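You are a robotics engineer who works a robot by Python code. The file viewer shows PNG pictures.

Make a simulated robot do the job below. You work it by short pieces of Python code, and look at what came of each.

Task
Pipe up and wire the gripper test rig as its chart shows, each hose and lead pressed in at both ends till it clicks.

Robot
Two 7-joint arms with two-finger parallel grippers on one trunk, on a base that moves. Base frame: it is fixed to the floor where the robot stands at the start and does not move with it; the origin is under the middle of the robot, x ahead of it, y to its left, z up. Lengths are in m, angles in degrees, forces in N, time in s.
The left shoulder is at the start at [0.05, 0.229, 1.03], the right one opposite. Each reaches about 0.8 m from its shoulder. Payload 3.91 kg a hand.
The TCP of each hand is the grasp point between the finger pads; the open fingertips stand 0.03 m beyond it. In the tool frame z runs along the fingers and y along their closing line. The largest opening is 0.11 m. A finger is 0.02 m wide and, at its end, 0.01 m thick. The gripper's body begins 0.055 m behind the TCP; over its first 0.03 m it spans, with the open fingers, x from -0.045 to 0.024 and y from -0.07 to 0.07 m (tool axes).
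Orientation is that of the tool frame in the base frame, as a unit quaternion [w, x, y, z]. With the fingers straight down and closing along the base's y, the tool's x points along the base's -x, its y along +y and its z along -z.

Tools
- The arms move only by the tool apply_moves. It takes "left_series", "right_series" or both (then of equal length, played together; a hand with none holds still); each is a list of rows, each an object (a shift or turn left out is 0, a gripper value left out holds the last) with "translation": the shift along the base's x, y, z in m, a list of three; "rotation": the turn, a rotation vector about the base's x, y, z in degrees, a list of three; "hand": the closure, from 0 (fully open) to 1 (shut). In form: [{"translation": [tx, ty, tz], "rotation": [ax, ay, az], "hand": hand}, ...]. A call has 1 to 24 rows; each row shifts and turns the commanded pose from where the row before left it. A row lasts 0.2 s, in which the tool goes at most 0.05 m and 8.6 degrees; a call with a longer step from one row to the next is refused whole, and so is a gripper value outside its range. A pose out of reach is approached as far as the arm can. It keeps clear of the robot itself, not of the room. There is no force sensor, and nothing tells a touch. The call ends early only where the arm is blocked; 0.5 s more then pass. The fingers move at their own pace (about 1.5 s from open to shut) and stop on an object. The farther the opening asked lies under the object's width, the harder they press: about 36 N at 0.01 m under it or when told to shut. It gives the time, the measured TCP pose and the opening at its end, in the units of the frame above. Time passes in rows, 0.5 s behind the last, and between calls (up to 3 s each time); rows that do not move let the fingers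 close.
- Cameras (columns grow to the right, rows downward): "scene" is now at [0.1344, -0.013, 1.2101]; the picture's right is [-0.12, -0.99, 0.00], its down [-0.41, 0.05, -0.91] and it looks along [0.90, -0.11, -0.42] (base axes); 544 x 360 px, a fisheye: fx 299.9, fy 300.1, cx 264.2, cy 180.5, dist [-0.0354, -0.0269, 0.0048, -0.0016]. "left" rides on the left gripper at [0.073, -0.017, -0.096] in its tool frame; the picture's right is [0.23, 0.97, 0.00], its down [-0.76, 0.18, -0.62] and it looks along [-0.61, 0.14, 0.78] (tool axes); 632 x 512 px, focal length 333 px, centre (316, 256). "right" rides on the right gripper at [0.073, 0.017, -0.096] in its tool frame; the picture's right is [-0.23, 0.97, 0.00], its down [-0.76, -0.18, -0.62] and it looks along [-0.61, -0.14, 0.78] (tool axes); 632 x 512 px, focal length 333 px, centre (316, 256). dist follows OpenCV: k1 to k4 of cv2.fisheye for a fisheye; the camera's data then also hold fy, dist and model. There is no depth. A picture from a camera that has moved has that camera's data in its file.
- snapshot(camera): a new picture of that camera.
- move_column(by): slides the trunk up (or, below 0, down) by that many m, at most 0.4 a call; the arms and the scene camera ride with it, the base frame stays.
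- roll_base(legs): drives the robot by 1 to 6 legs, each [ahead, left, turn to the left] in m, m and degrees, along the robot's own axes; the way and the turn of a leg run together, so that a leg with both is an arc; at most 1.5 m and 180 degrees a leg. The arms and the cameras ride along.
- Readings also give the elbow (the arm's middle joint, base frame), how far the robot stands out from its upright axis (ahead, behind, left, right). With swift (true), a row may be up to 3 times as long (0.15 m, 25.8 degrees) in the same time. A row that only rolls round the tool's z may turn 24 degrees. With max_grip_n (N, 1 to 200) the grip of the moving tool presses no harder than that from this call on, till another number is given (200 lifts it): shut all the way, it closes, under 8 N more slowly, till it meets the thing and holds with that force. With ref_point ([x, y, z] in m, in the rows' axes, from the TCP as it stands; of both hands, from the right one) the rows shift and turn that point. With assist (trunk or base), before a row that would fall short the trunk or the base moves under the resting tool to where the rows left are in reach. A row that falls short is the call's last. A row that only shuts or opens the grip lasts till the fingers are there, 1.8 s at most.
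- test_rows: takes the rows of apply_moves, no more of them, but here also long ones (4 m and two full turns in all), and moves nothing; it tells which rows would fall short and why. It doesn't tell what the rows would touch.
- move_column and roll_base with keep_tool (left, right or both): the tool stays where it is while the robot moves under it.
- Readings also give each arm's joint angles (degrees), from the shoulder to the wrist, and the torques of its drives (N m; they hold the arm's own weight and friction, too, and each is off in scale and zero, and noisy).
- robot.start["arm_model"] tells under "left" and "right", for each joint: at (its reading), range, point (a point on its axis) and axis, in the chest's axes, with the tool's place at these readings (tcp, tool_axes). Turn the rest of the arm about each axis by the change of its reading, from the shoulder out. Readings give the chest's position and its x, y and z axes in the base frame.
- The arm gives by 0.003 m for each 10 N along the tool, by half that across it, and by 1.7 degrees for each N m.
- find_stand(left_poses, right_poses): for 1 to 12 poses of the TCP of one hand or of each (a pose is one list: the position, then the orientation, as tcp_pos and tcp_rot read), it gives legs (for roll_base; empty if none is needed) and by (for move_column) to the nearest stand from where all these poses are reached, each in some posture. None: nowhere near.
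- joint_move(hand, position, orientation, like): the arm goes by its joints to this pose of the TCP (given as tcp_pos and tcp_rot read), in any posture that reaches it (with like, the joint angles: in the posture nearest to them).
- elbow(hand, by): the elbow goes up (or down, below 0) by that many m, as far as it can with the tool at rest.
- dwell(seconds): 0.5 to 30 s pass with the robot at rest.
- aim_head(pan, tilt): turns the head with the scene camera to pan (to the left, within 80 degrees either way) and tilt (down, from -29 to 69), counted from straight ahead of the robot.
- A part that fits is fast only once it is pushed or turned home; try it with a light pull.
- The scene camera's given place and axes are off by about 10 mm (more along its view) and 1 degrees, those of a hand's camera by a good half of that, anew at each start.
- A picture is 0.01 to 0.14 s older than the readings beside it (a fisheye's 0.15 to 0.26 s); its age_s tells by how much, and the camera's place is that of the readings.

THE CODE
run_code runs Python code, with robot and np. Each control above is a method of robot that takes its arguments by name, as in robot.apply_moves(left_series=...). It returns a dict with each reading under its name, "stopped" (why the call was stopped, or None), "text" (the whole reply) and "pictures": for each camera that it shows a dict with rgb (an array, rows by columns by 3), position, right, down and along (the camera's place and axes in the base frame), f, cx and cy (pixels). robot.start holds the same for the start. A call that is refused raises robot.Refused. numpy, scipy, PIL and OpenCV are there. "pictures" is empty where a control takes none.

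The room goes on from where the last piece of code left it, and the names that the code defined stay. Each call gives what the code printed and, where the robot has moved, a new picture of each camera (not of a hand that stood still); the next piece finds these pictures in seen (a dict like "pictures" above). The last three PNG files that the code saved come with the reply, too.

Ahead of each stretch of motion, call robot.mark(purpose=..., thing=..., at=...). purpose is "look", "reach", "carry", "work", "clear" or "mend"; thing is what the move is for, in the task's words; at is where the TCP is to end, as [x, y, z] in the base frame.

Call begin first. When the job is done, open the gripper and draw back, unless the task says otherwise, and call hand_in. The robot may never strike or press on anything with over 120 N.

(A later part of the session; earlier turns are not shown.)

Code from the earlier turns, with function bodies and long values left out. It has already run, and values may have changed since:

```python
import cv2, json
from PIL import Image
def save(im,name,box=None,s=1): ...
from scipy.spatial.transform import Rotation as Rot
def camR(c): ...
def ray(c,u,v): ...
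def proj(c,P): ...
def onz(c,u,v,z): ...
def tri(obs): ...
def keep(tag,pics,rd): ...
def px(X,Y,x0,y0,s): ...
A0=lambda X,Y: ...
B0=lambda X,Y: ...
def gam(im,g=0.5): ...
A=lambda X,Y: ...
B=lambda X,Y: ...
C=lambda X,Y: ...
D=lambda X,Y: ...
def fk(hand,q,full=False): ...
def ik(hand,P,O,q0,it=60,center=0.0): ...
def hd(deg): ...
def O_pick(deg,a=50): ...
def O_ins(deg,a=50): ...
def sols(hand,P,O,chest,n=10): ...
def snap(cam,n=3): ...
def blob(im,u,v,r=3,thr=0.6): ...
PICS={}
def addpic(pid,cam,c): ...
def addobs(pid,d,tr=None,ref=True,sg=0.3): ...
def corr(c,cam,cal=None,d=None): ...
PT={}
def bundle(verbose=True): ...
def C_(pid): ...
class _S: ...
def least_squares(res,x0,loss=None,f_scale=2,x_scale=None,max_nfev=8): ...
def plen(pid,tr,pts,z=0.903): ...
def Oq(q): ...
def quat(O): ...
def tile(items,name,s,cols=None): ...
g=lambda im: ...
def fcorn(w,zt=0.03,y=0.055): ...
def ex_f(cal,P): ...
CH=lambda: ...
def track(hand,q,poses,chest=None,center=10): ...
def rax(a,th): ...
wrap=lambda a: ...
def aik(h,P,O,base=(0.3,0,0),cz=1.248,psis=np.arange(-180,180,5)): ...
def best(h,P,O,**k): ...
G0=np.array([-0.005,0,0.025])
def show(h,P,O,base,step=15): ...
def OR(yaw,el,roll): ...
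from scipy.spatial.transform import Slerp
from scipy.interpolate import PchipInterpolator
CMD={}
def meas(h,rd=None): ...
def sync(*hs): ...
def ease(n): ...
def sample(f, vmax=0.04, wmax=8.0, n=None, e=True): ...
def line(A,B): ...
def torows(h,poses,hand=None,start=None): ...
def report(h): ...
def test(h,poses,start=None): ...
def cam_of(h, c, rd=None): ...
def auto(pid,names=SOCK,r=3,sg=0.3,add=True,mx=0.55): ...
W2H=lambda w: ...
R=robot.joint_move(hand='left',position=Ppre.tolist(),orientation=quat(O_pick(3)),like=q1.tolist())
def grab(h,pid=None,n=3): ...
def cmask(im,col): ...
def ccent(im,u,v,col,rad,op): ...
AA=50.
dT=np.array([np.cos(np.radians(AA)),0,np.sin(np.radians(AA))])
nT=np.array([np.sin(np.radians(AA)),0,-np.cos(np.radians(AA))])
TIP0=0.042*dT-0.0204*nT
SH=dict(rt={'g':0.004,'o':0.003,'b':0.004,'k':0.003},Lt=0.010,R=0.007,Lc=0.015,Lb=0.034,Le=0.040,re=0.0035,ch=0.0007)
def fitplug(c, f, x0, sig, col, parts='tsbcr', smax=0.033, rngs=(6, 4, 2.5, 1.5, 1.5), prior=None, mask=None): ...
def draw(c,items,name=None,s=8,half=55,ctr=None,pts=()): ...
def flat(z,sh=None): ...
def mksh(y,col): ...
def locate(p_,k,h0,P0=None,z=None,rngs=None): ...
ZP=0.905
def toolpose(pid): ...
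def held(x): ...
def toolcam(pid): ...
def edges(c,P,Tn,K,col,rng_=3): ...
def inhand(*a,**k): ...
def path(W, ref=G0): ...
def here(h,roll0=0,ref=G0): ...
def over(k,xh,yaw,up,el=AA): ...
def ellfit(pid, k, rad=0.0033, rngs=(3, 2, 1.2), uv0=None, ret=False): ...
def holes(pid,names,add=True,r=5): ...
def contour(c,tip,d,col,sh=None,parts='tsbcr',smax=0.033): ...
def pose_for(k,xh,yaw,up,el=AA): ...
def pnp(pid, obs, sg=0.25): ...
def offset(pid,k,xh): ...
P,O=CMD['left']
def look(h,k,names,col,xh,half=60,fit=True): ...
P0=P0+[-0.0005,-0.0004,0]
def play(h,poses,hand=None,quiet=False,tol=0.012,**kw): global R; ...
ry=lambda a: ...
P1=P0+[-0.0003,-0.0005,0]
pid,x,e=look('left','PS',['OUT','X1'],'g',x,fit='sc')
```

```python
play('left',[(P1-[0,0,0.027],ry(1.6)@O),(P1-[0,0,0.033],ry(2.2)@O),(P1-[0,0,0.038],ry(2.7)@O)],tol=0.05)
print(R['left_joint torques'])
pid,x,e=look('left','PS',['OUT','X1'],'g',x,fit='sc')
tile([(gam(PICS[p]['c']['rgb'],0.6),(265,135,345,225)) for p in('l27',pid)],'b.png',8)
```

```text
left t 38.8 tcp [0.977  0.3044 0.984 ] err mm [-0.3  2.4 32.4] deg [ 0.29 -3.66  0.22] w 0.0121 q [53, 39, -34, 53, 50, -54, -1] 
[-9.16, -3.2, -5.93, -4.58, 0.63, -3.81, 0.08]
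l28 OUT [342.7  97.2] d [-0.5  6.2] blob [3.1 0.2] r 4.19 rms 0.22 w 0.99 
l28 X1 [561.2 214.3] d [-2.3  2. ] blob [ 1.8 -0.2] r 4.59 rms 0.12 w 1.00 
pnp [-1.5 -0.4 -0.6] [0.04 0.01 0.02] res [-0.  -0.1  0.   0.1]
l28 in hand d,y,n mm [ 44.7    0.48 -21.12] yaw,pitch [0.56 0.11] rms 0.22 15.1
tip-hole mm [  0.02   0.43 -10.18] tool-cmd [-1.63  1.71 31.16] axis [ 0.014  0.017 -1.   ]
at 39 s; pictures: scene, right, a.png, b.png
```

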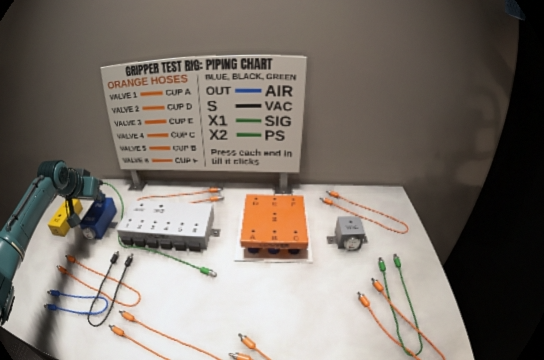

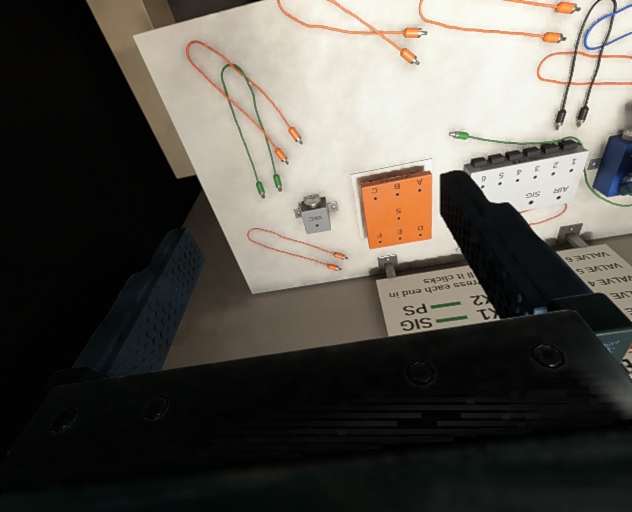

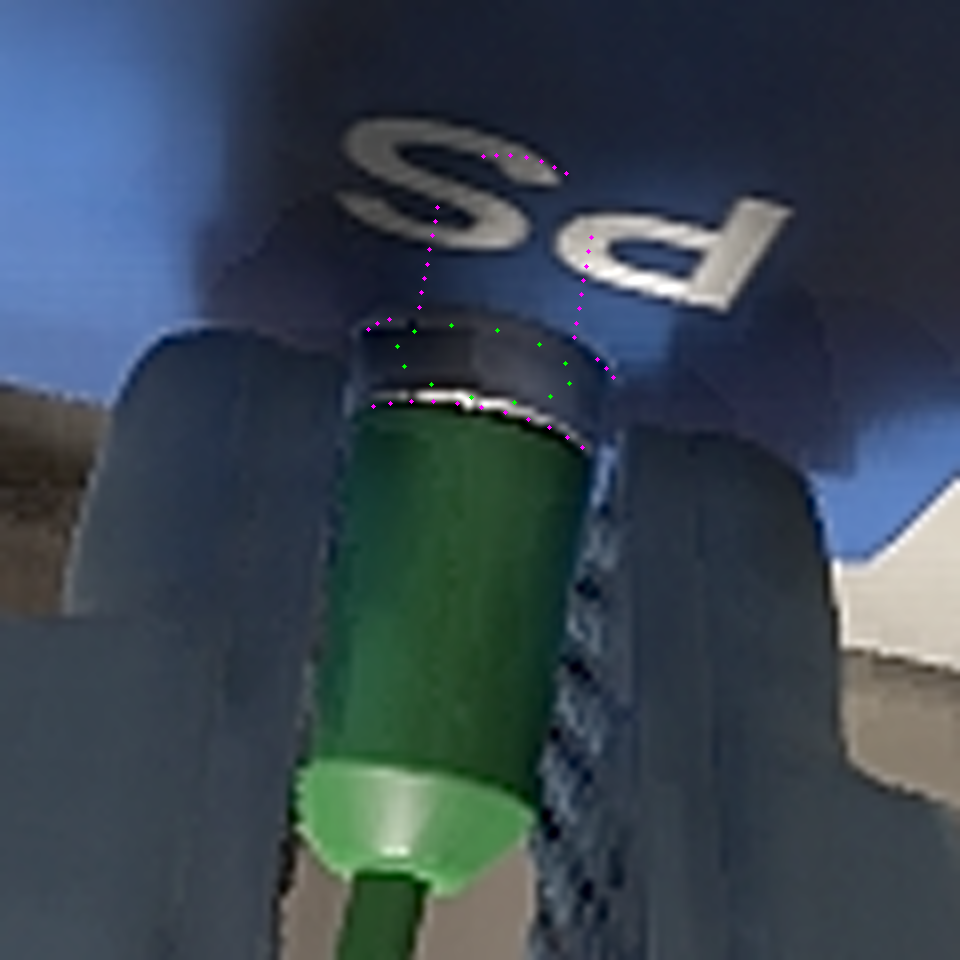

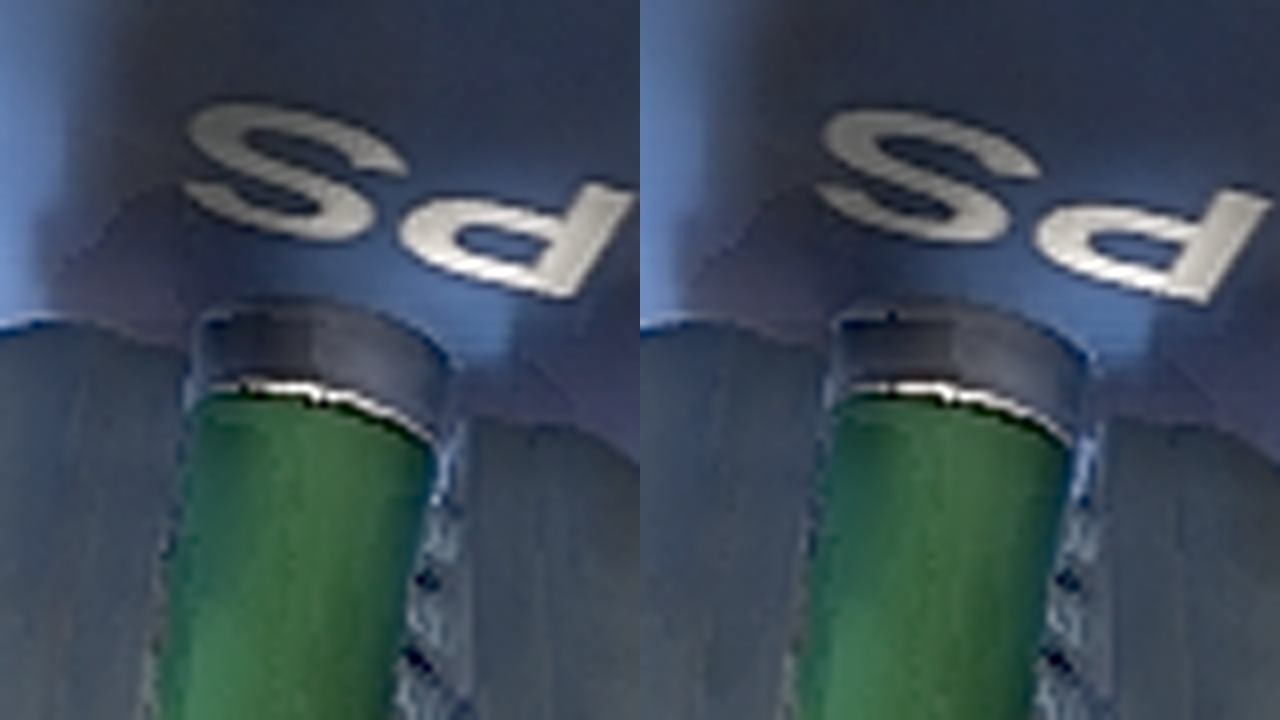

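```python
import io, contextlib
def quiet(f,*a,**k):
    with contextlib.redirect_stdout(io.StringIO()): return f(*a,**k)
robot.mark(purpose='mend',thing='green lead in PS',at=(P1+[0,0,0.008]).tolist())
zs=-0.0065   # command at which the seated plug bears no load
play('left',[(P1-[0,0,0.028],ry(1.7)@O),(P1-[0,0,0.016],ry(0.6)@O),(P1+[0,0,zs],O),(P1+[0,0,zs+0.0035],O)],tol=0.05,quiet=True)
for up in(0.0035,0.005,0.0065,0.008,0.0095):
    if up>0.004: play('left',[(P1+[0,0,zs+up],O)],quiet=True)
    pid,x,e=quiet(look,'left','PS',['OUT','X1'],'g',x,fit='sc')
    print(up,'depth',np.round(e*1e3,2),'lag',np.round((toolpose(pid)[0]-CMD['left'][0])*1e3,1),R['left_joint torques'])
```

```text
0.0035 depth [-0.31  0.47 -9.9 ] lag [-1.2  1.9 -3.2] [14.85, 3.24, 5.39, 5.04, 0.79, 0.6, 0.01]
0.005 depth [  0.22   0.82 -10.14] lag [-0.6  2.  -4.9] [16.3, 3.61, 5.99, 5.69, 0.72, 0.8, 0.03]
0.0065 depth [  0.06   0.88 -10.02] lag [-0.6  2.  -6.3] [16.95, 4.47, 6.86, 5.64, 0.5, 0.99, 0.02]
0.008 depth [ 0.09  1.08 -9.97] lag [-0.4  2.2 -7.6] [18.35, 5.18, 7.06, 6.09, 0.44, 1.16, 0.03]
0.0095 depth [ 0.13  1.25 -9.02] lag [-0.3  2.  -8.2] [18.17, 5.01, 6.97, 6.77, 0.65, 1.19, 0.08]
at 42 s; pictures: scene, right, a.png
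```

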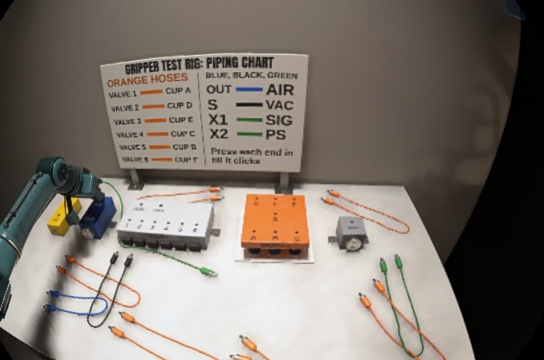

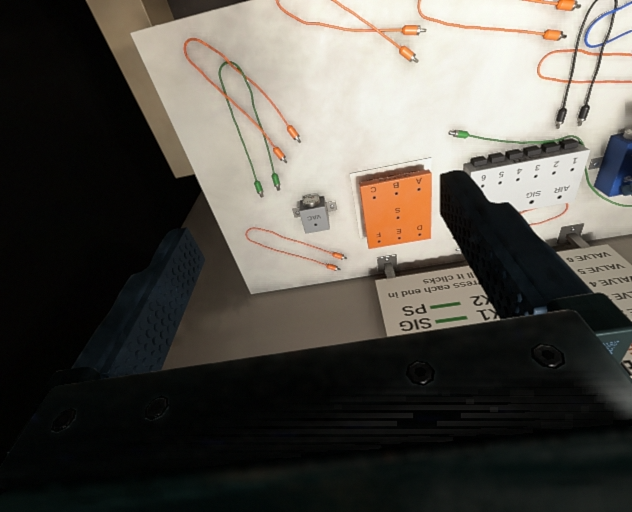

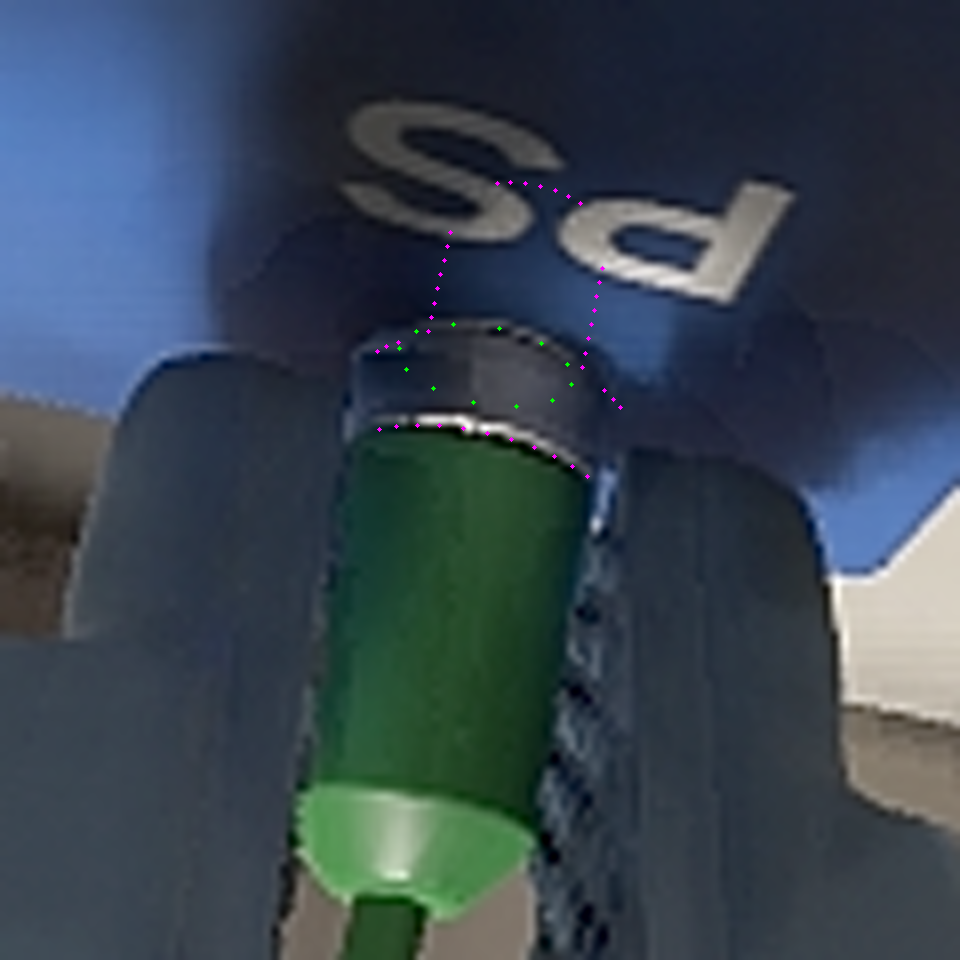

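```python
x[1]=0.0; x[3]=0
for up in(0.011,0.0125,0.014,0.0155):
    play('left',[(P1+[0,0,zs+up],O)],quiet=True)
    pid,x2,e=quiet(look,'left','PS',['OUT','X1'],'g',x,fit='c')
    print(up,'depth',np.round(e*1e3,2),'lag',np.round((toolpose(pid)[0]-CMD['left'][0])*1e3,1),R['left_joint torques'])
    if e[2]>0: break
```

```text
0.011 depth [ 0.27 -0.01 -8.02] lag [-0.2  2.1 -8.6] [18.52, 5.52, 7.49, 6.63, 0.59, 1.21, 0.05]
0.0125 depth [ 1.74 -1.2  -0.08] lag [ 1.   0.9 -2.3] [15.72, 3.68, 6.15, 5.82, 0.74, 0.85, 0.1]
0.014 depth [-0.43 -1.79  2.74] lag [-1.3  0.6 -1. ] [13.3, 5.57, 5.72, 3.97, 0.08, 0.63, 0.05]
at 44 s; pictures: scene, left, a.png
```

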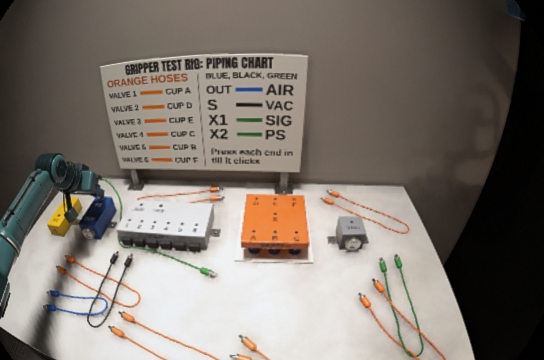

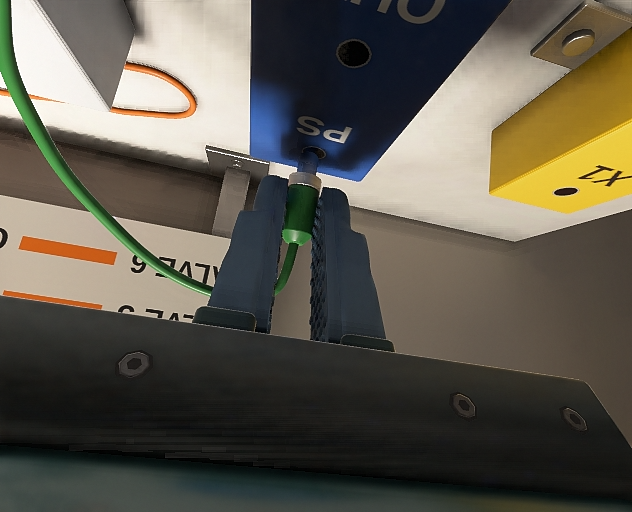

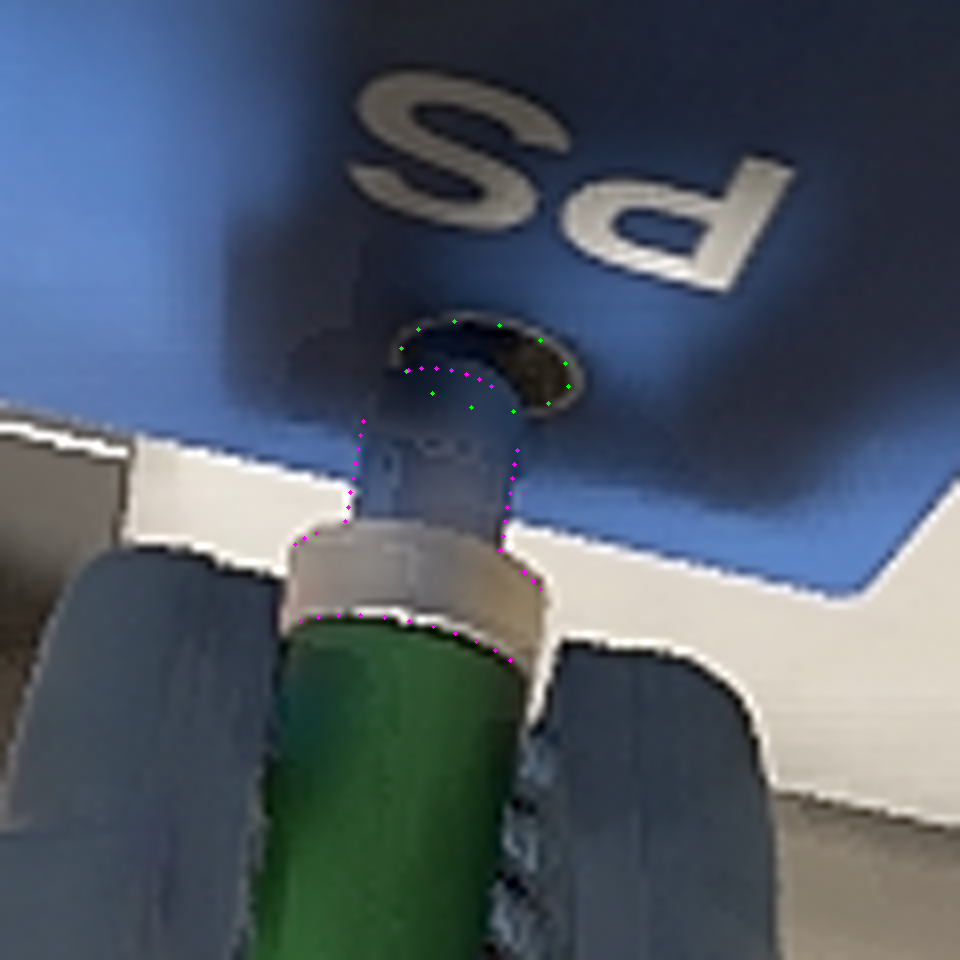

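```python
HOME=0.0102
def press(h,k,e,lag=0.012,pull=0.0025):
    P,O=CMD[h]; P0=P-e; t=lambda a:rax(O[:,1],np.radians(a))@O
    up=max(0.0015,min(e[2]-0.001,0.003)); D=lambda z:P0+[0,0,z]
    robot.mark(purpose='work',thing='press the plug into '+k+' and try it with a light pull',at=D(-HOME).tolist())
    play(h,[(D(up),O),(D(up/2),O),(D(-0.002),O),(D(-0.007),t(0.2)),(D(-HOME-lag/2),t(0.5)),(D(-HOME-lag),t(0.9)),(D(-HOME-lag),t(0.9))],tol=0.04)
    return P0,O
def tug(h,P0,O,pull=0.0025):
    play(h,[(P0+[0,0,-HOME-0.003],rax(O[:,1],np.radians(0.2))@O),(P0+[0,0,-HOME+pull],O)],tol=0.04)
x=inhand(pid,'g',x,sig=(.004,.001,.0001,1,0.1),parts='tsc',rngs=(2.5,1.6,1.2)); e=offset(pid,'PS',x)
P0,O=press('left','PS',e)
pid,x2,e2=look('left','PS',['OUT','X1'],'g',x,fit='c')
if e2[2]<-0.0095:
    tug('left',P0,O); pid,x2,e2=look('left','PS',['OUT','X1'],'g',x,fit='c')
```

```text
l36 in hand d,y,n mm [ 44.8    0.09 -21.11] yaw,pitch [0.33 0.12] rms 0.26 29.7
tip-hole mm [-0.44 -1.6   2.66] tool-cmd [-1.32  0.56 -1.03] axis [-0.003  0.006 -1.   ]
left t 45.1 tcp [0.9776 0.3029 0.9837] err mm [-0.1 -0.7 11.5] deg [-0.29 -1.5   0.14] w 0.0121 q [53, 40, -35, 55, 52, -54, 0] 
l37 OUT [341.7  95.2] d [-3.9  6.3] blob [4.4 0.5] r 4.19 rms 0.22 w 1.00 
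l37 X1 [562.1 216.3] d [-3.9  1.6] blob [ 2.3 -0.2] r 4.57 rms 0.13 w 1.00 
pnp [-1.7  0.4 -0.7] [ 0.1  -0.   -0.02] res [ 0.  -0.1 -0.   0.2]
l37 in hand d,y,n mm [ 44.68   0.08 -21.11] yaw,pitch [0.32 0.12] rms 0.13 10.6
tip-hole mm [  0.26   0.14 -10.17] tool-cmd [-1.58  0.72 10.62] axis [ 0.009  0.003 -1.   ]
left t 45.8 tcp [0.9787 0.3049 0.9848] err mm [ 1.   1.3 -1.9] deg [-0.23  0.38  0.28] w 0.0121 q [54, 40, -35, 55, 52, -56, 0] 
l38 OUT [342.4  91.6] d [-3.2  7.4] blob [ 5.  -0.5] r 4.20 rms 0.23 w 0.99 
l38 X1 [561.8 216.2] d [-2.8  2.6] blob [ 2.1 -0.2] r 4.62 rms 0.13 w 1.00 
pnp [-1.4  0.3 -1.2] [ 0.08  0.01 -0.05] res [ 0.1 -0.1 -0.1  0.2]
l38 in hand d,y,n mm [ 44.68   0.08 -21.11] yaw,pitch [0.31 0.12] rms 0.13 10.6
tip-hole mm [  0.23   0.2  -10.22] tool-cmd [-0.81  0.71 -3.54] axis [-0.009  0.004 -1.   ]
at 46 s; pictures: scene, left, a.png
```

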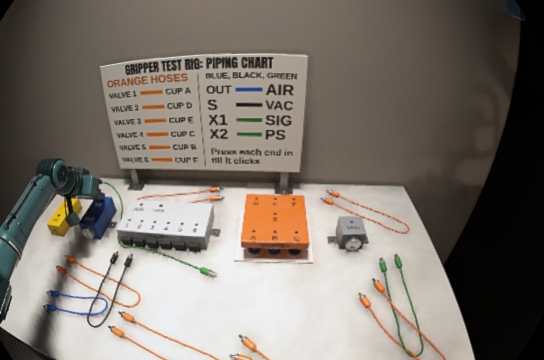

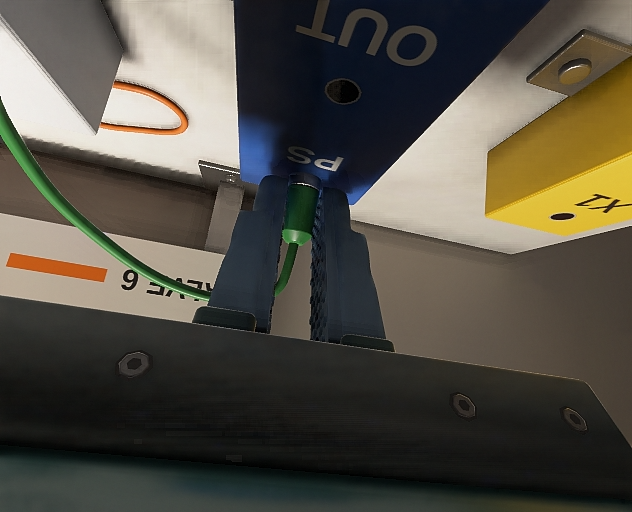

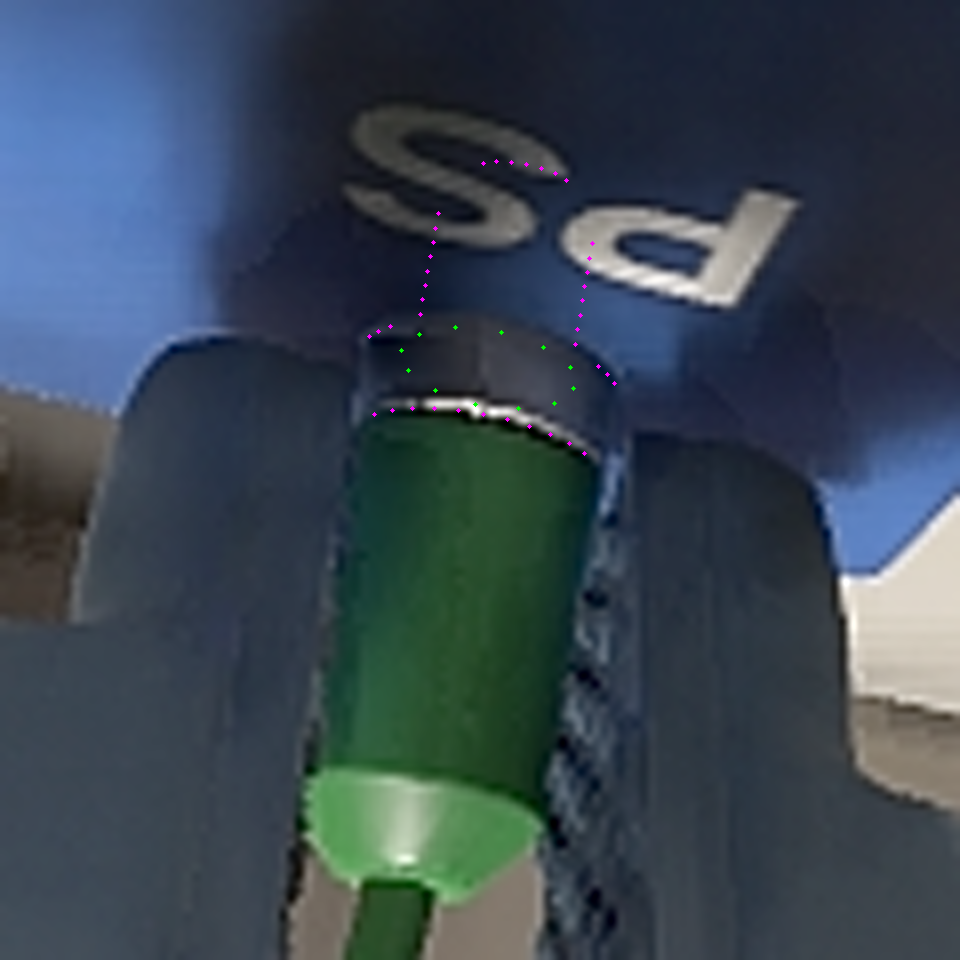

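```python
DONE={'PS':'g'}
sync('right'); pr=grab('right'); quiet(auto,pr,['A','B','C','D','E','F','S','VAC','V1','V2','V3','V4','V5','AIR','SIG'],3,0.3,False)
ob={k:np.array(blob(PICS[pr]['c']['rgb'],*proj(C_(pr),PT[k]),3)[:2]) for k in['A','C','D','F','VAC','V1','V4','AIR']}; pnp(pr,ob)
PT['g1b']=onz(C_(pr),461,133.5,ZP); x,info,c,col=locate(pr,'g1b',-105); print(x,info['rms'],info['n']); xg=x
c=C_('left2'); f=lambda X,Y,z:onz(c,*px(X,Y,170,90,5),z)
print('island',[f(*p,0.9434) for p in((240,668),(768,778),(712,972),(218,880))])
print('sol',[f(*p,0.92) for p in((283,628),(745,722))])
print('blue',[f(*p,0.9485) for p in((913,822),(1037,845),(950,1030),(840,1010))])
print('yellow',[f(*p,0.939) for p in((1200,843),(1190,1060),(1093,1042))])
c=C_('right2'); f=lambda X,Y,z:onz(c,*px(X,Y,100,0,5),z)
print('cups',[f(*p,0.958) for p in((988,1000),(1322,937),(1361,1245),(1064,1298))])
print('vac',[f(*p,0.948) for p in((708,1115),(830,1096),(863,1202),(749,1225))])
print('chart',tri([(C_('scene2'),*px(125,712,140,50,6)),(C_('left2'),333,330)]),tri([(C_('scene2'),*px(1243,738,140,50,6)),(C_('right2'),323,289),(C_('left2'),110,293)]))
tip,d,sh=flat(ZP)(xg); draw(C_(pr),[(tip,d,'g')],'a.png',8,60)
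```

```text
pnp [-0.4 -0.   0.2] [ 0.06  0.05 -0.01] res [-0.   0.  -0.1 -0.  -0.  -0.  -0.  -0.  -0.1 -0.1  0.1  0.   0.1  0.1  0.1  0. ]
[   0.8294   -0.0101 -110.7507] 0.2 71.1
island [array([ 0.8928, -0.0011,  0.9434]), array([0.8974, 0.2143, 0.9434]), array([1.0106, 0.2164, 0.9434]), array([ 1.0064, -0.0049,  0.9434])]
sol [array([0.8862, 0.0103, 0.92  ]), array([0.8881, 0.2024, 0.92  ])]
blue [array([0.9021, 0.2779, 0.9485]), array([0.9019, 0.3327, 0.9485]), array([1.0165, 0.3314, 0.9485]), array([1.0157, 0.2781, 0.9485])]
yellow [array([0.8917, 0.4046, 0.939 ]), array([1.0184, 0.4541, 0.939 ]), array([1.0175, 0.4042, 0.939 ])]
cups [array([ 0.8654, -0.219 ,  0.958 ]), array([ 0.8692, -0.083 ,  0.958 ]), array([ 1.026 , -0.0873,  0.958 ]), array([ 1.0242, -0.2256,  0.958 ])]
vac [array([ 0.8965, -0.3532,  0.948 ]), array([ 0.8997, -0.2989,  0.948 ]), array([ 0.9565, -0.3024,  0.948 ]), array([ 0.9566, -0.3567,  0.948 ])]
chart (array([1.148 , 0.3021, 0.9522]), [array([-0.2,  0.2]), array([-0.3,  0.2])]) (array([ 1.1186, -0.2222,  0.965 ]), [array([-0.7, -0.4]), array([-0.3,  0.5]), array([-0.2, -1. ])])
at 46 s; pictures: a.png
```

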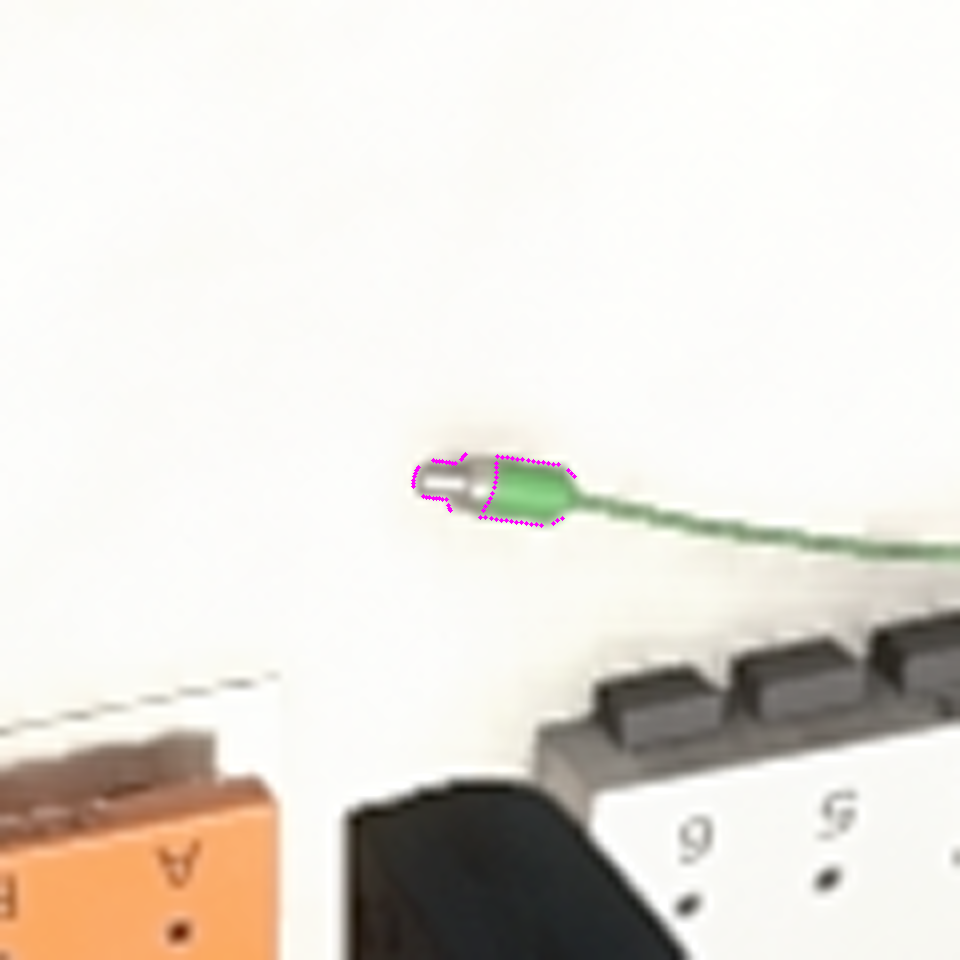

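```python
def spath(W,ref=G0):
    # W: list of (grip point, orientation); smooth in place, slerp in turn
    Ps=np.array([w[0] for w in W],float); Rs=Rot.from_matrix(np.array([w[1] for w in W]))
    dl=np.maximum(np.linalg.norm(np.diff(Ps,axis=0),axis=1)/0.04,np.degrees((Rs[1:]*Rs[:-1].inv()).magnitude())/8)+1e-3
    s=np.r_[0,np.cumsum(dl)]; s/=s[-1]; I=PchipInterpolator(s,Ps); SL=Slerp(s,Rs)
    def f(t):
        t=min(max(t,0),1); O=SL(t).as_matrix(); return I(t)-O@ref,O
    return f
def mixO(A,B,t): return line((np.zeros(3),A),(np.zeros(3),B))(t)[1]
def gp(h): P,O=CMD[h]; return P+O@G0,O
def release(h,w=0.023):
    robot.mark(purpose='clear',thing='plugged end',at=(CMD[h][0]-CMD[h][1][:,2]*0.05).tolist())
    play(h,[CMD[h]],hand=W2H(w),quiet=True)
def qtrack(h,poses,step=3):
    tr=track(h,R[h+'_joint angles'],poses)
    for x_ in tr[step-1::step]+[tr[-1]]: print(x_)
g,O=gp('left'); Og=O_pick(-110.7,35)
W=[(g,O),(g-O[:,2]*0.035,O),((0.91,0.27,1.05),mixO(O,Og,0.06)),((0.84,0.09,1.04),mixO(O,Og,0.3))]
poses=sample(spath(W),0.04); 
rest=sample(spath([W[-1],((0.835,0.01,0.96),Og),((0.829,-0.01,0.905),Og)]))
qtrack('left',poses+rest)
release('left'); play('left',poses,hand=[None,None]+[W2H(0.032)]*(len(poses)-2))
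c=snap('right',3)[0]; save(gam(c['rgb'],0.6),'a.png',(400,0,632,260),5)
```

```text
([51, 53, -37, 80, 55, -67, 16], 0.0)
([58, 59, -49, 99, 60, -79, 44], 0.0)
([73, 52, -70, 104, 67, -83, 70], 0.0)
([82, 48, -80, 97, 78, -81, 78], 0.0)
([83, 42, -82, 84, 93, -82, 85], 0.0)
([76, 37, -78, 72, 103, -83, 91], 0.0)
([65, 30, -72, 62, 104, -81, 94], 0.0)
([63, 29, -70, 61, 102, -80, 93], 0.0)
left t 49.0 tcp [0.8288 0.0905 1.0609] err mm [ 2.   1.2 -0.9] deg [ 0.29  0.1  -0.03] w 0.0321 q [51, 37, -38, 103, 50, -102, 62]
at 49 s; pictures: scene, left, a.png
```

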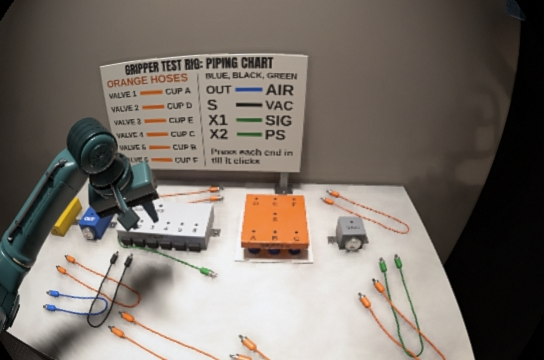

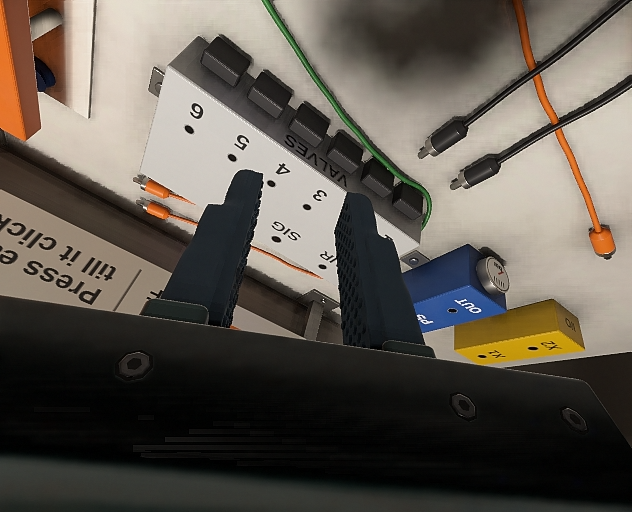

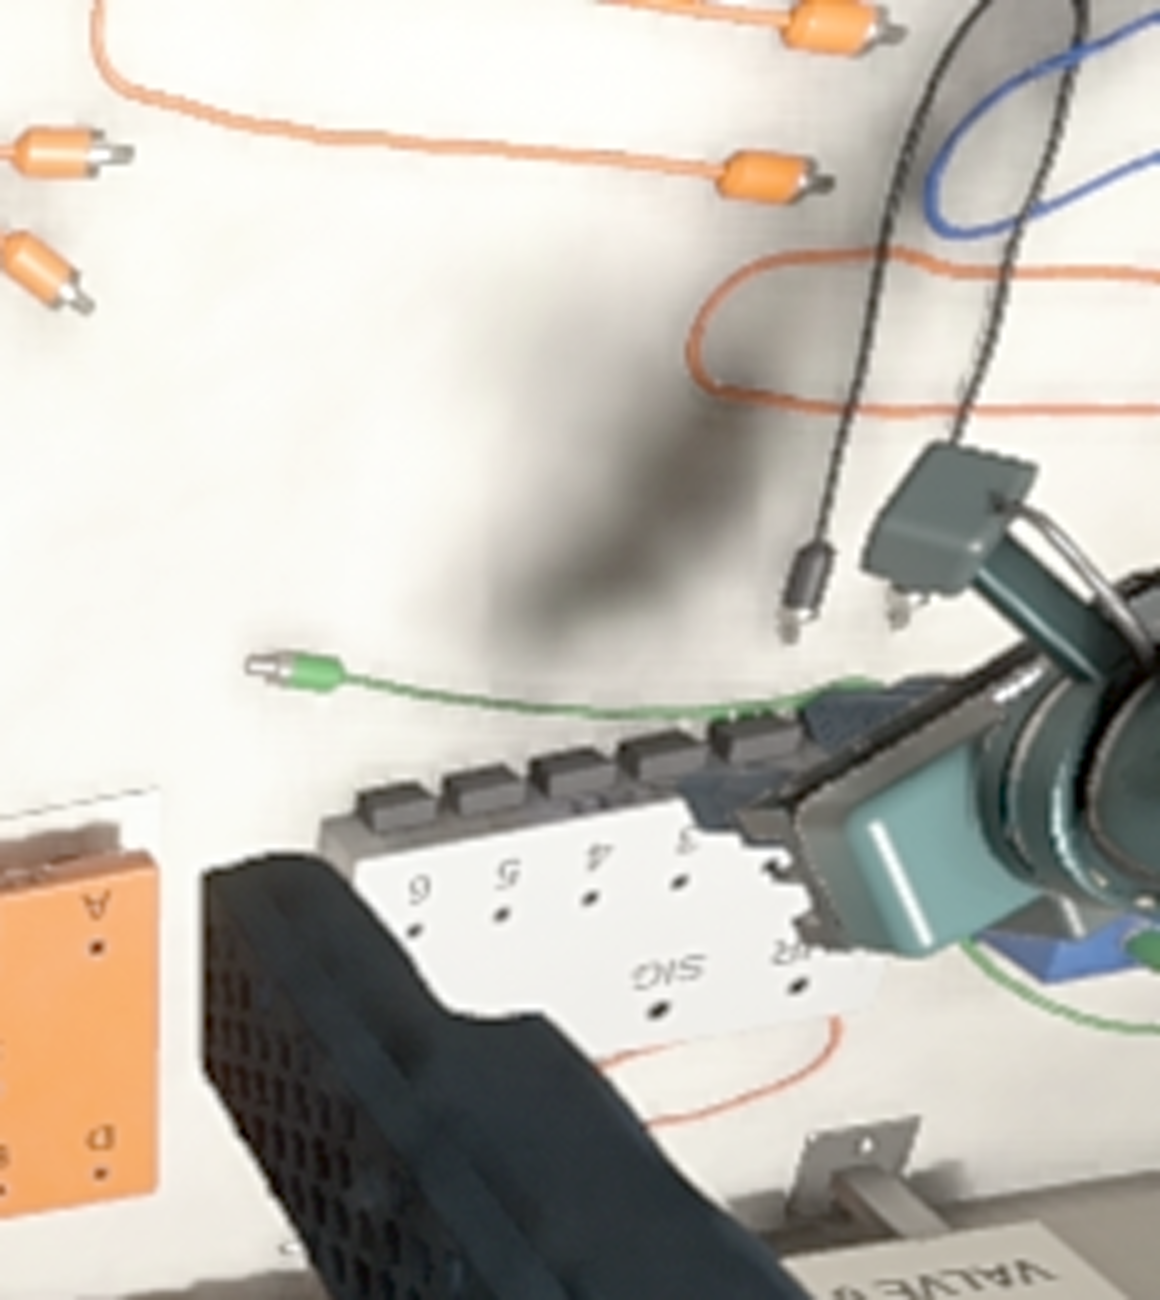

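```python
def boxl(x,y,z):
    V=np.array([[a,b_,c_] for a in x for b_ in y for c_ in z]); return [(V[i],V[j]) for i in range(8) for j in range(i) if bin(i^j).count('1')==1]
def overlay(c,segs,name,box,s,g_=0.6):
    im=cv2.resize(np.ascontiguousarray(gam(c['rgb'],g_)[box[1]:box[3],box[0]:box[2]]),None,fx=s,fy=s,interpolation=cv2.INTER_CUBIC)
    for a,b_,cl in segs:
        uv=(proj(c,np.linspace(a,b_,6))-box[:2]+.5)*s-.5; cv2.polylines(im,[np.round(uv).astype(np.int32)],False,cl,1)
    Image.fromarray(im).save(name)
P,O=meas('left')
segs=[(P+O@a,P+O@b_,(255,0,0)) for a,b_ in boxl((-.045,.024),(-.07,.07),(-.085,-.055))]+[(P+O@a,P+O@b_,(0,0,255)) for a,b_ in boxl((0.07,0.105),(-.04,.003),(-.135,-.09))]
overlay(corr(c,'right'),segs,'a.png',(500,60,632,230),8)
overlay(corr(snap('scene',2)[0],'scene'),segs,'b.png',(60,110,190,240),9)
pid=grab('left'); holes(pid,['V6','V5','V4','V3','SIG','AIR','OUT','X1','X2'])
```

```text
l40 V6 [188.8 129.2] d [-0.2  1.6] blob [-0.  -0.1] r 3.29 rms 0.12 w 1.00 
l40 V5 [231.7 157.4] d [-0.5  1.2] blob [ 0. -0.] r 3.28 rms 0.10 w 1.00 
l40 V4 [270.7 183.2] d [-0.6  1.2] blob [ 0. -0.] r 3.27 rms 0.09 w 1.00 
l40 V3 [306.5 206.7] d [-0.7  1.1] blob [ 0. -0.] r 3.36 rms 0.08 w 1.00 
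l40 SIG [275.9 238.8] d [-0.6  0.7] blob [-0.1 -0. ] r 4.63 rms 0.09 w 1.00 
l40 AIR [322.  266.4] d [-0.8  0.7] blob [-0. -0.] r 3.98 rms 0.10 w 1.00 
l40 OUT [452.  310.2] d [-1.1  0.4] blob [-0.1  0. ] r 3.59 rms 0.17 w 1.00 
l40 X1 [481.6 356. ] d [-1.3  0.2] blob [0.1 0. ] r 4.64 rms 0.12 w 1.00 
l40 X2 [532.4 348. ] d [-1.3  0.2] blob [ 0. -0.] r 4.60 rms 0.13 w 1.00
at 49 s; pictures: a.png, b.png
```

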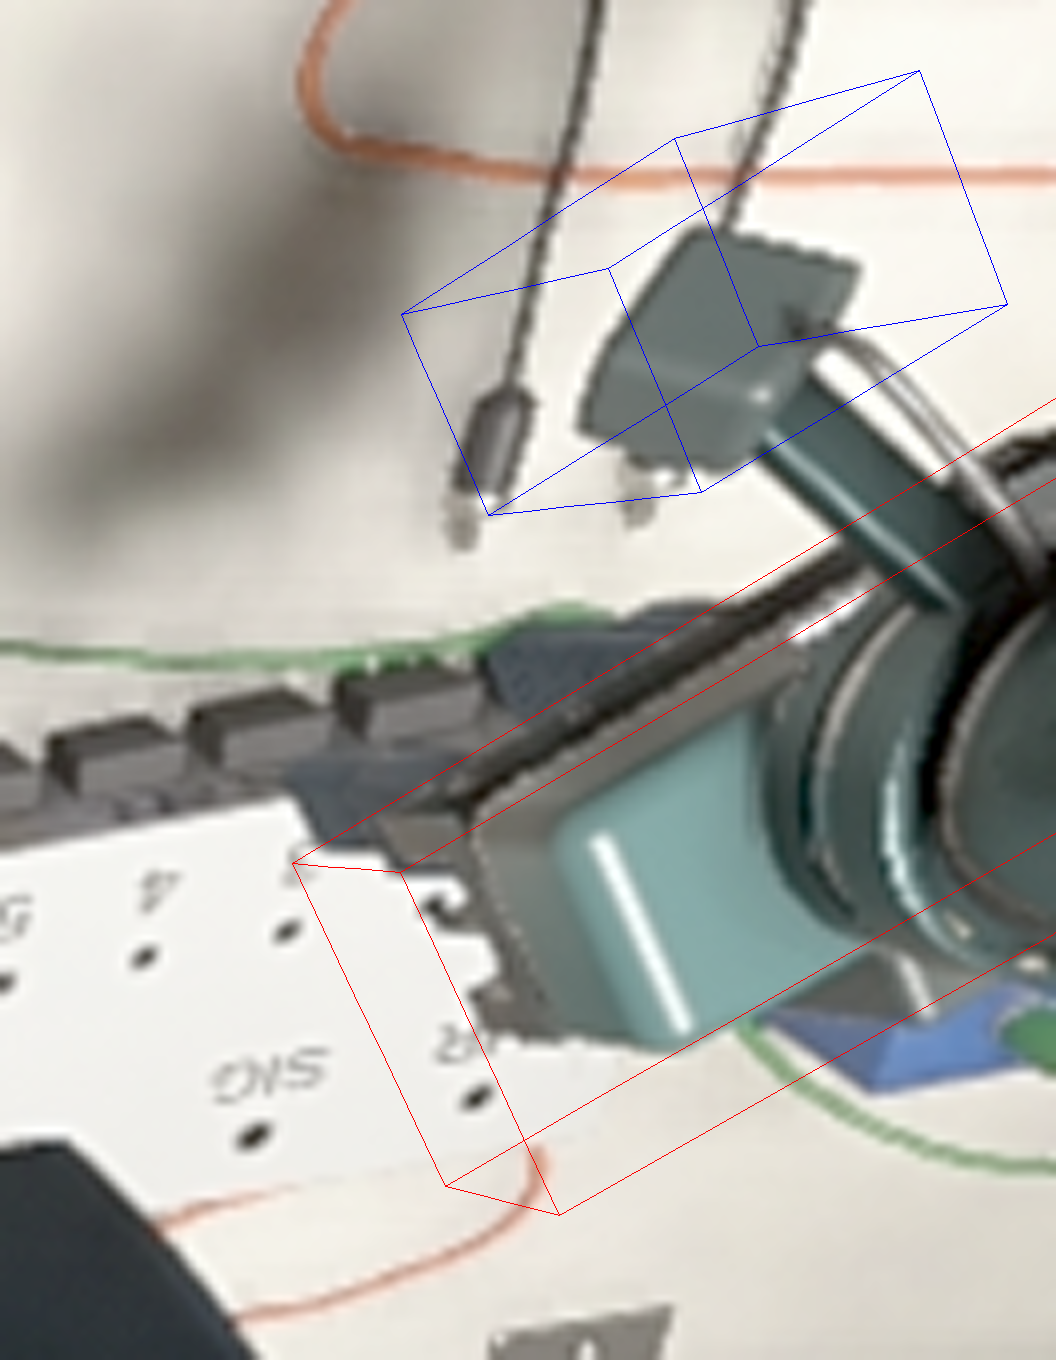

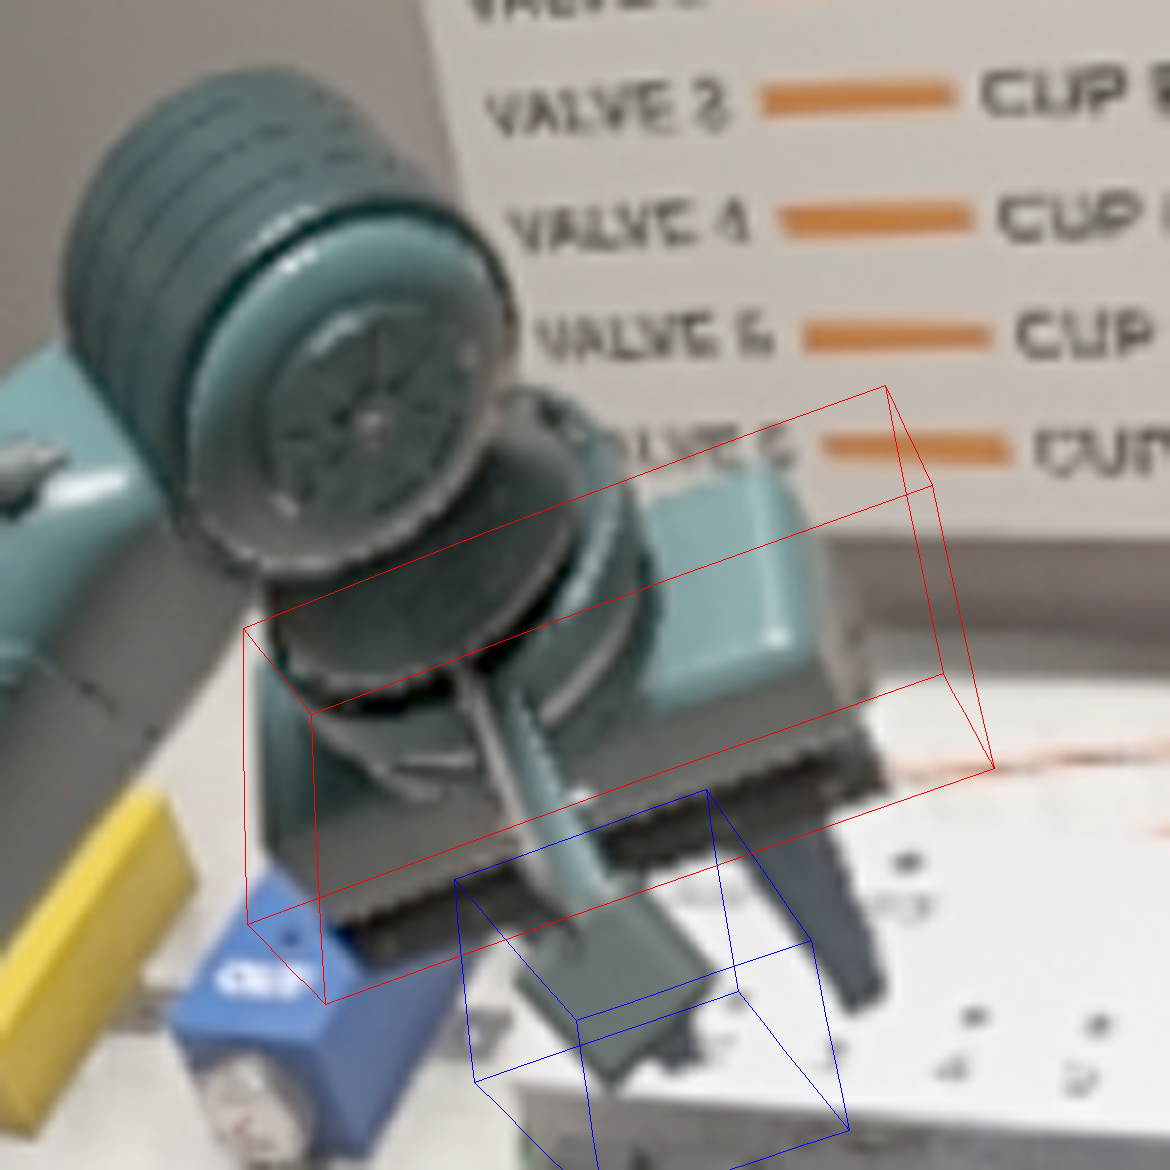

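```python
def set_a(a):
    global AA,dT,nT,TIP0,X0
    AA=float(a); ca,sa=np.cos(np.radians(a)),np.sin(np.radians(a)); dT=np.array([ca,0,sa]); nT=np.array([sa,0,-ca])
    d=0.0093*ca+0.03*sa+0.0143; n=-0.0093*sa-0.03*ca+0.0062; TIP0=d*dT+n*nT; X0=np.array([d,0,n,0,0])
def grasp_pose(x):
    O=O_pick(x[2],AA); return np.array([x[0],x[1],ZP])+hd(x[2])*0.0265-O@TIP0,O
def hover_pose(x,up=0.028):
    P,O=grasp_pose(x); return P+O@G0+[0,0,up],O
def refit(pid,k,x):
    x,info,c,col=locate(pid,k,x[2],P0=np.array([x[0],x[1],ZP])); tip,d,sh=flat(ZP)(x); draw(c,[(tip,d,col)],'a.png',6,70)
    print(k,x,'rms',info['rms'],'n',info['n']); return x,info
def take(h,k,x,w=0.026):
    P,O=grasp_pose(x); P=P+[0,0,0.0004]; col='k' if k.startswith('bk') else k[0]
    poses=sample(line(CMD[h],(P,O)),0.013)
    play(h,poses+[poses[-1]],hand=[W2H(w)]*len(poses)+[W2H(0.003)])
    pid=grab(h); Pt,Ot=toolpose(pid); x0=X0.copy()
    x0[2]=(ZP-Pt[2])+(Ot@dT)[2]*(-X0[0]); x0[4]=-np.degrees((Ot@dT)[2])
    xh=inhand(pid,col,x0,sig=(.004,.001,.0001,1,0.1),parts='tsc',rngs=(5,3,2,1.2)); tip,d,_=held(xh); draw(toolcam(pid),[(tip,d,col,SH,'tsc')],'a.png',7,55)
    return xh
sd=quiet(bundle)
set_a(42)
g,O=gp('left'); gh,Oh=hover_pose(xg)
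robot.mark(purpose='reach',thing='green lead, second plug',at=grasp_pose(xg)[0].tolist())
poses=sample(spath([(g,O),(gh+[0,0.01,0.055],mixO(O,Oh,0.9)),(gh,Oh)]),0.035)
qtrack('left',poses); play('left',poses)
pid=grab('left'); xg,info=refit(pid,'g1b',xg)
```

```text
([77, 43, -73, 93, 82, -86, 81], 0.0)
([79, 39, -79, 80, 100, -83, 88], 0.0)
([70, 34, -72, 66, 110, -84, 93], 0.0)
([63, 29, -67, 58, 108, -84, 90], 0.0)
left t 51.8 tcp [0.8361 0.0036 0.9568] err mm [ 1.5 -0.1  1.5] deg [ 0.24  0.19 -0.03] w 0.0321 q [51, 20, -36, 58, 82, -98, 91] 
g1b [   0.8287   -0.0107 -111.1327] rms 0.26 n 72.0
at 52 s; pictures: scene, left, a.png
```

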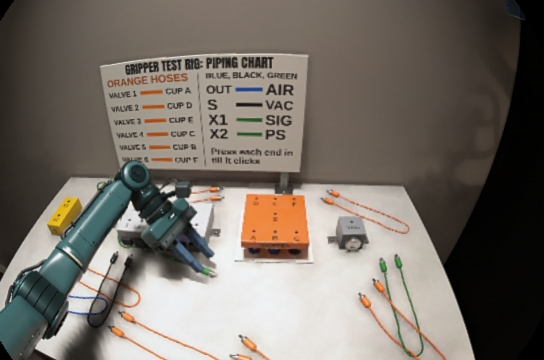

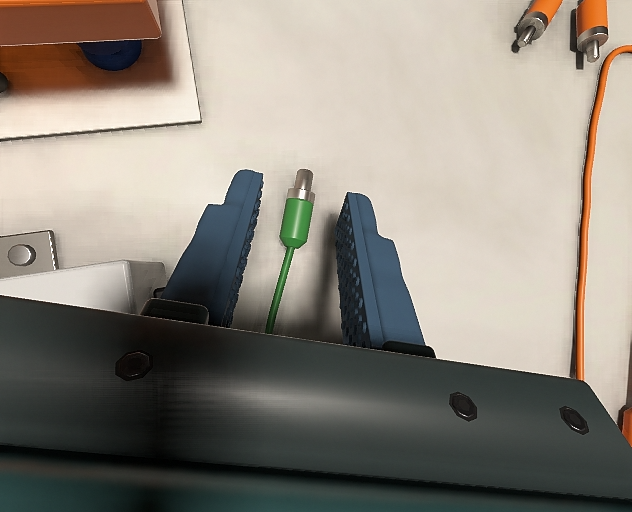

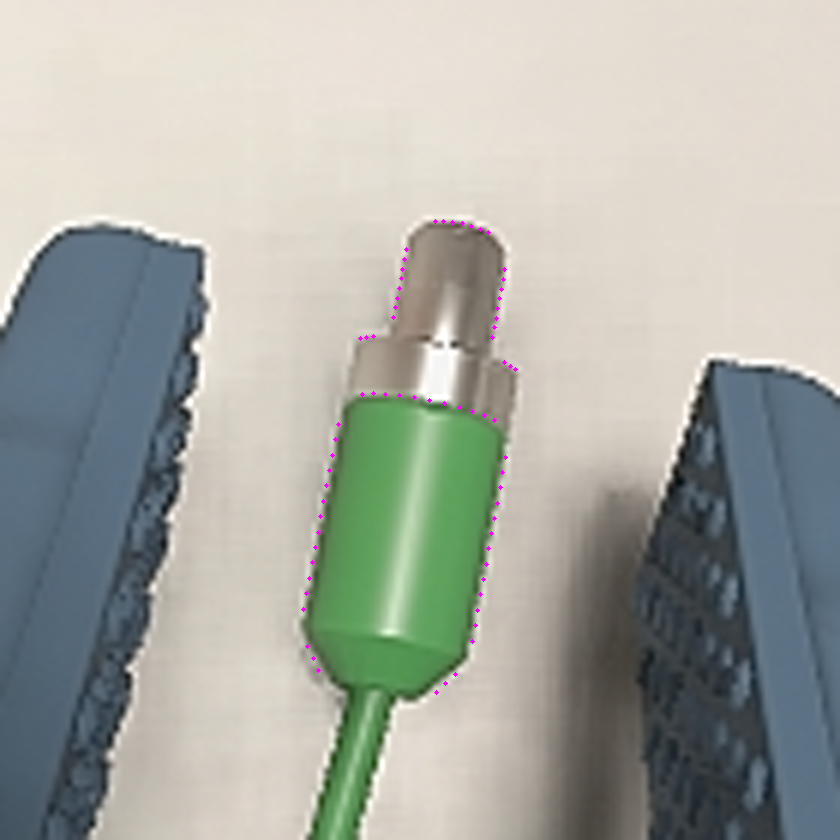

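```python
def take(h,k,x,w=0.026,dz=0.0):
    P,O=grasp_pose(x); P=P+[0,0,dz]; col='k' if k.startswith('bk') else k[0]
    poses=sample(line(CMD[h],(P,O)),0.013)
    play(h,poses+[poses[-1]],hand=[W2H(w)]*len(poses)+[W2H(0.003)])
    pid=grab(h); Pt,Ot=toolpose(pid); x0=X0.copy()
    x0[2]=(ZP-Pt[2])-(Ot@dT)[2]*X0[0]; x0[4]=-np.degrees((Ot@dT)[2])
    xh=inhand(pid,col,x0,sig=(.004,.001,.0001,1,0.1),parts='tsc',rngs=(5,3,2,1.2)); tip,d,_=held(xh); draw(toolcam(pid),[(tip,d,col,SH,'tsc')],'a.png',7,55)
    print('nominal',np.round(X0[:3]*1e3,1)); return xh
xh=take('left','g1b',xg,dz=-0.0003)
```

```text
left t 53.5 tcp [0.8347 0.0039 0.9283] err mm [0.6 0.8 1.3] deg [-0.13  0.01  0.19] w 0.0124 q [50, 19, -36, 54, 81, -96, 88] 
l42 in hand d,y,n mm [ 41.92  -0.12 -23.24] yaw,pitch [-0.3 -0.1] rms 0.15 38.1
nominal [ 41.3   0.  -22.3]
at 54 s; pictures: scene, left, a.png
```

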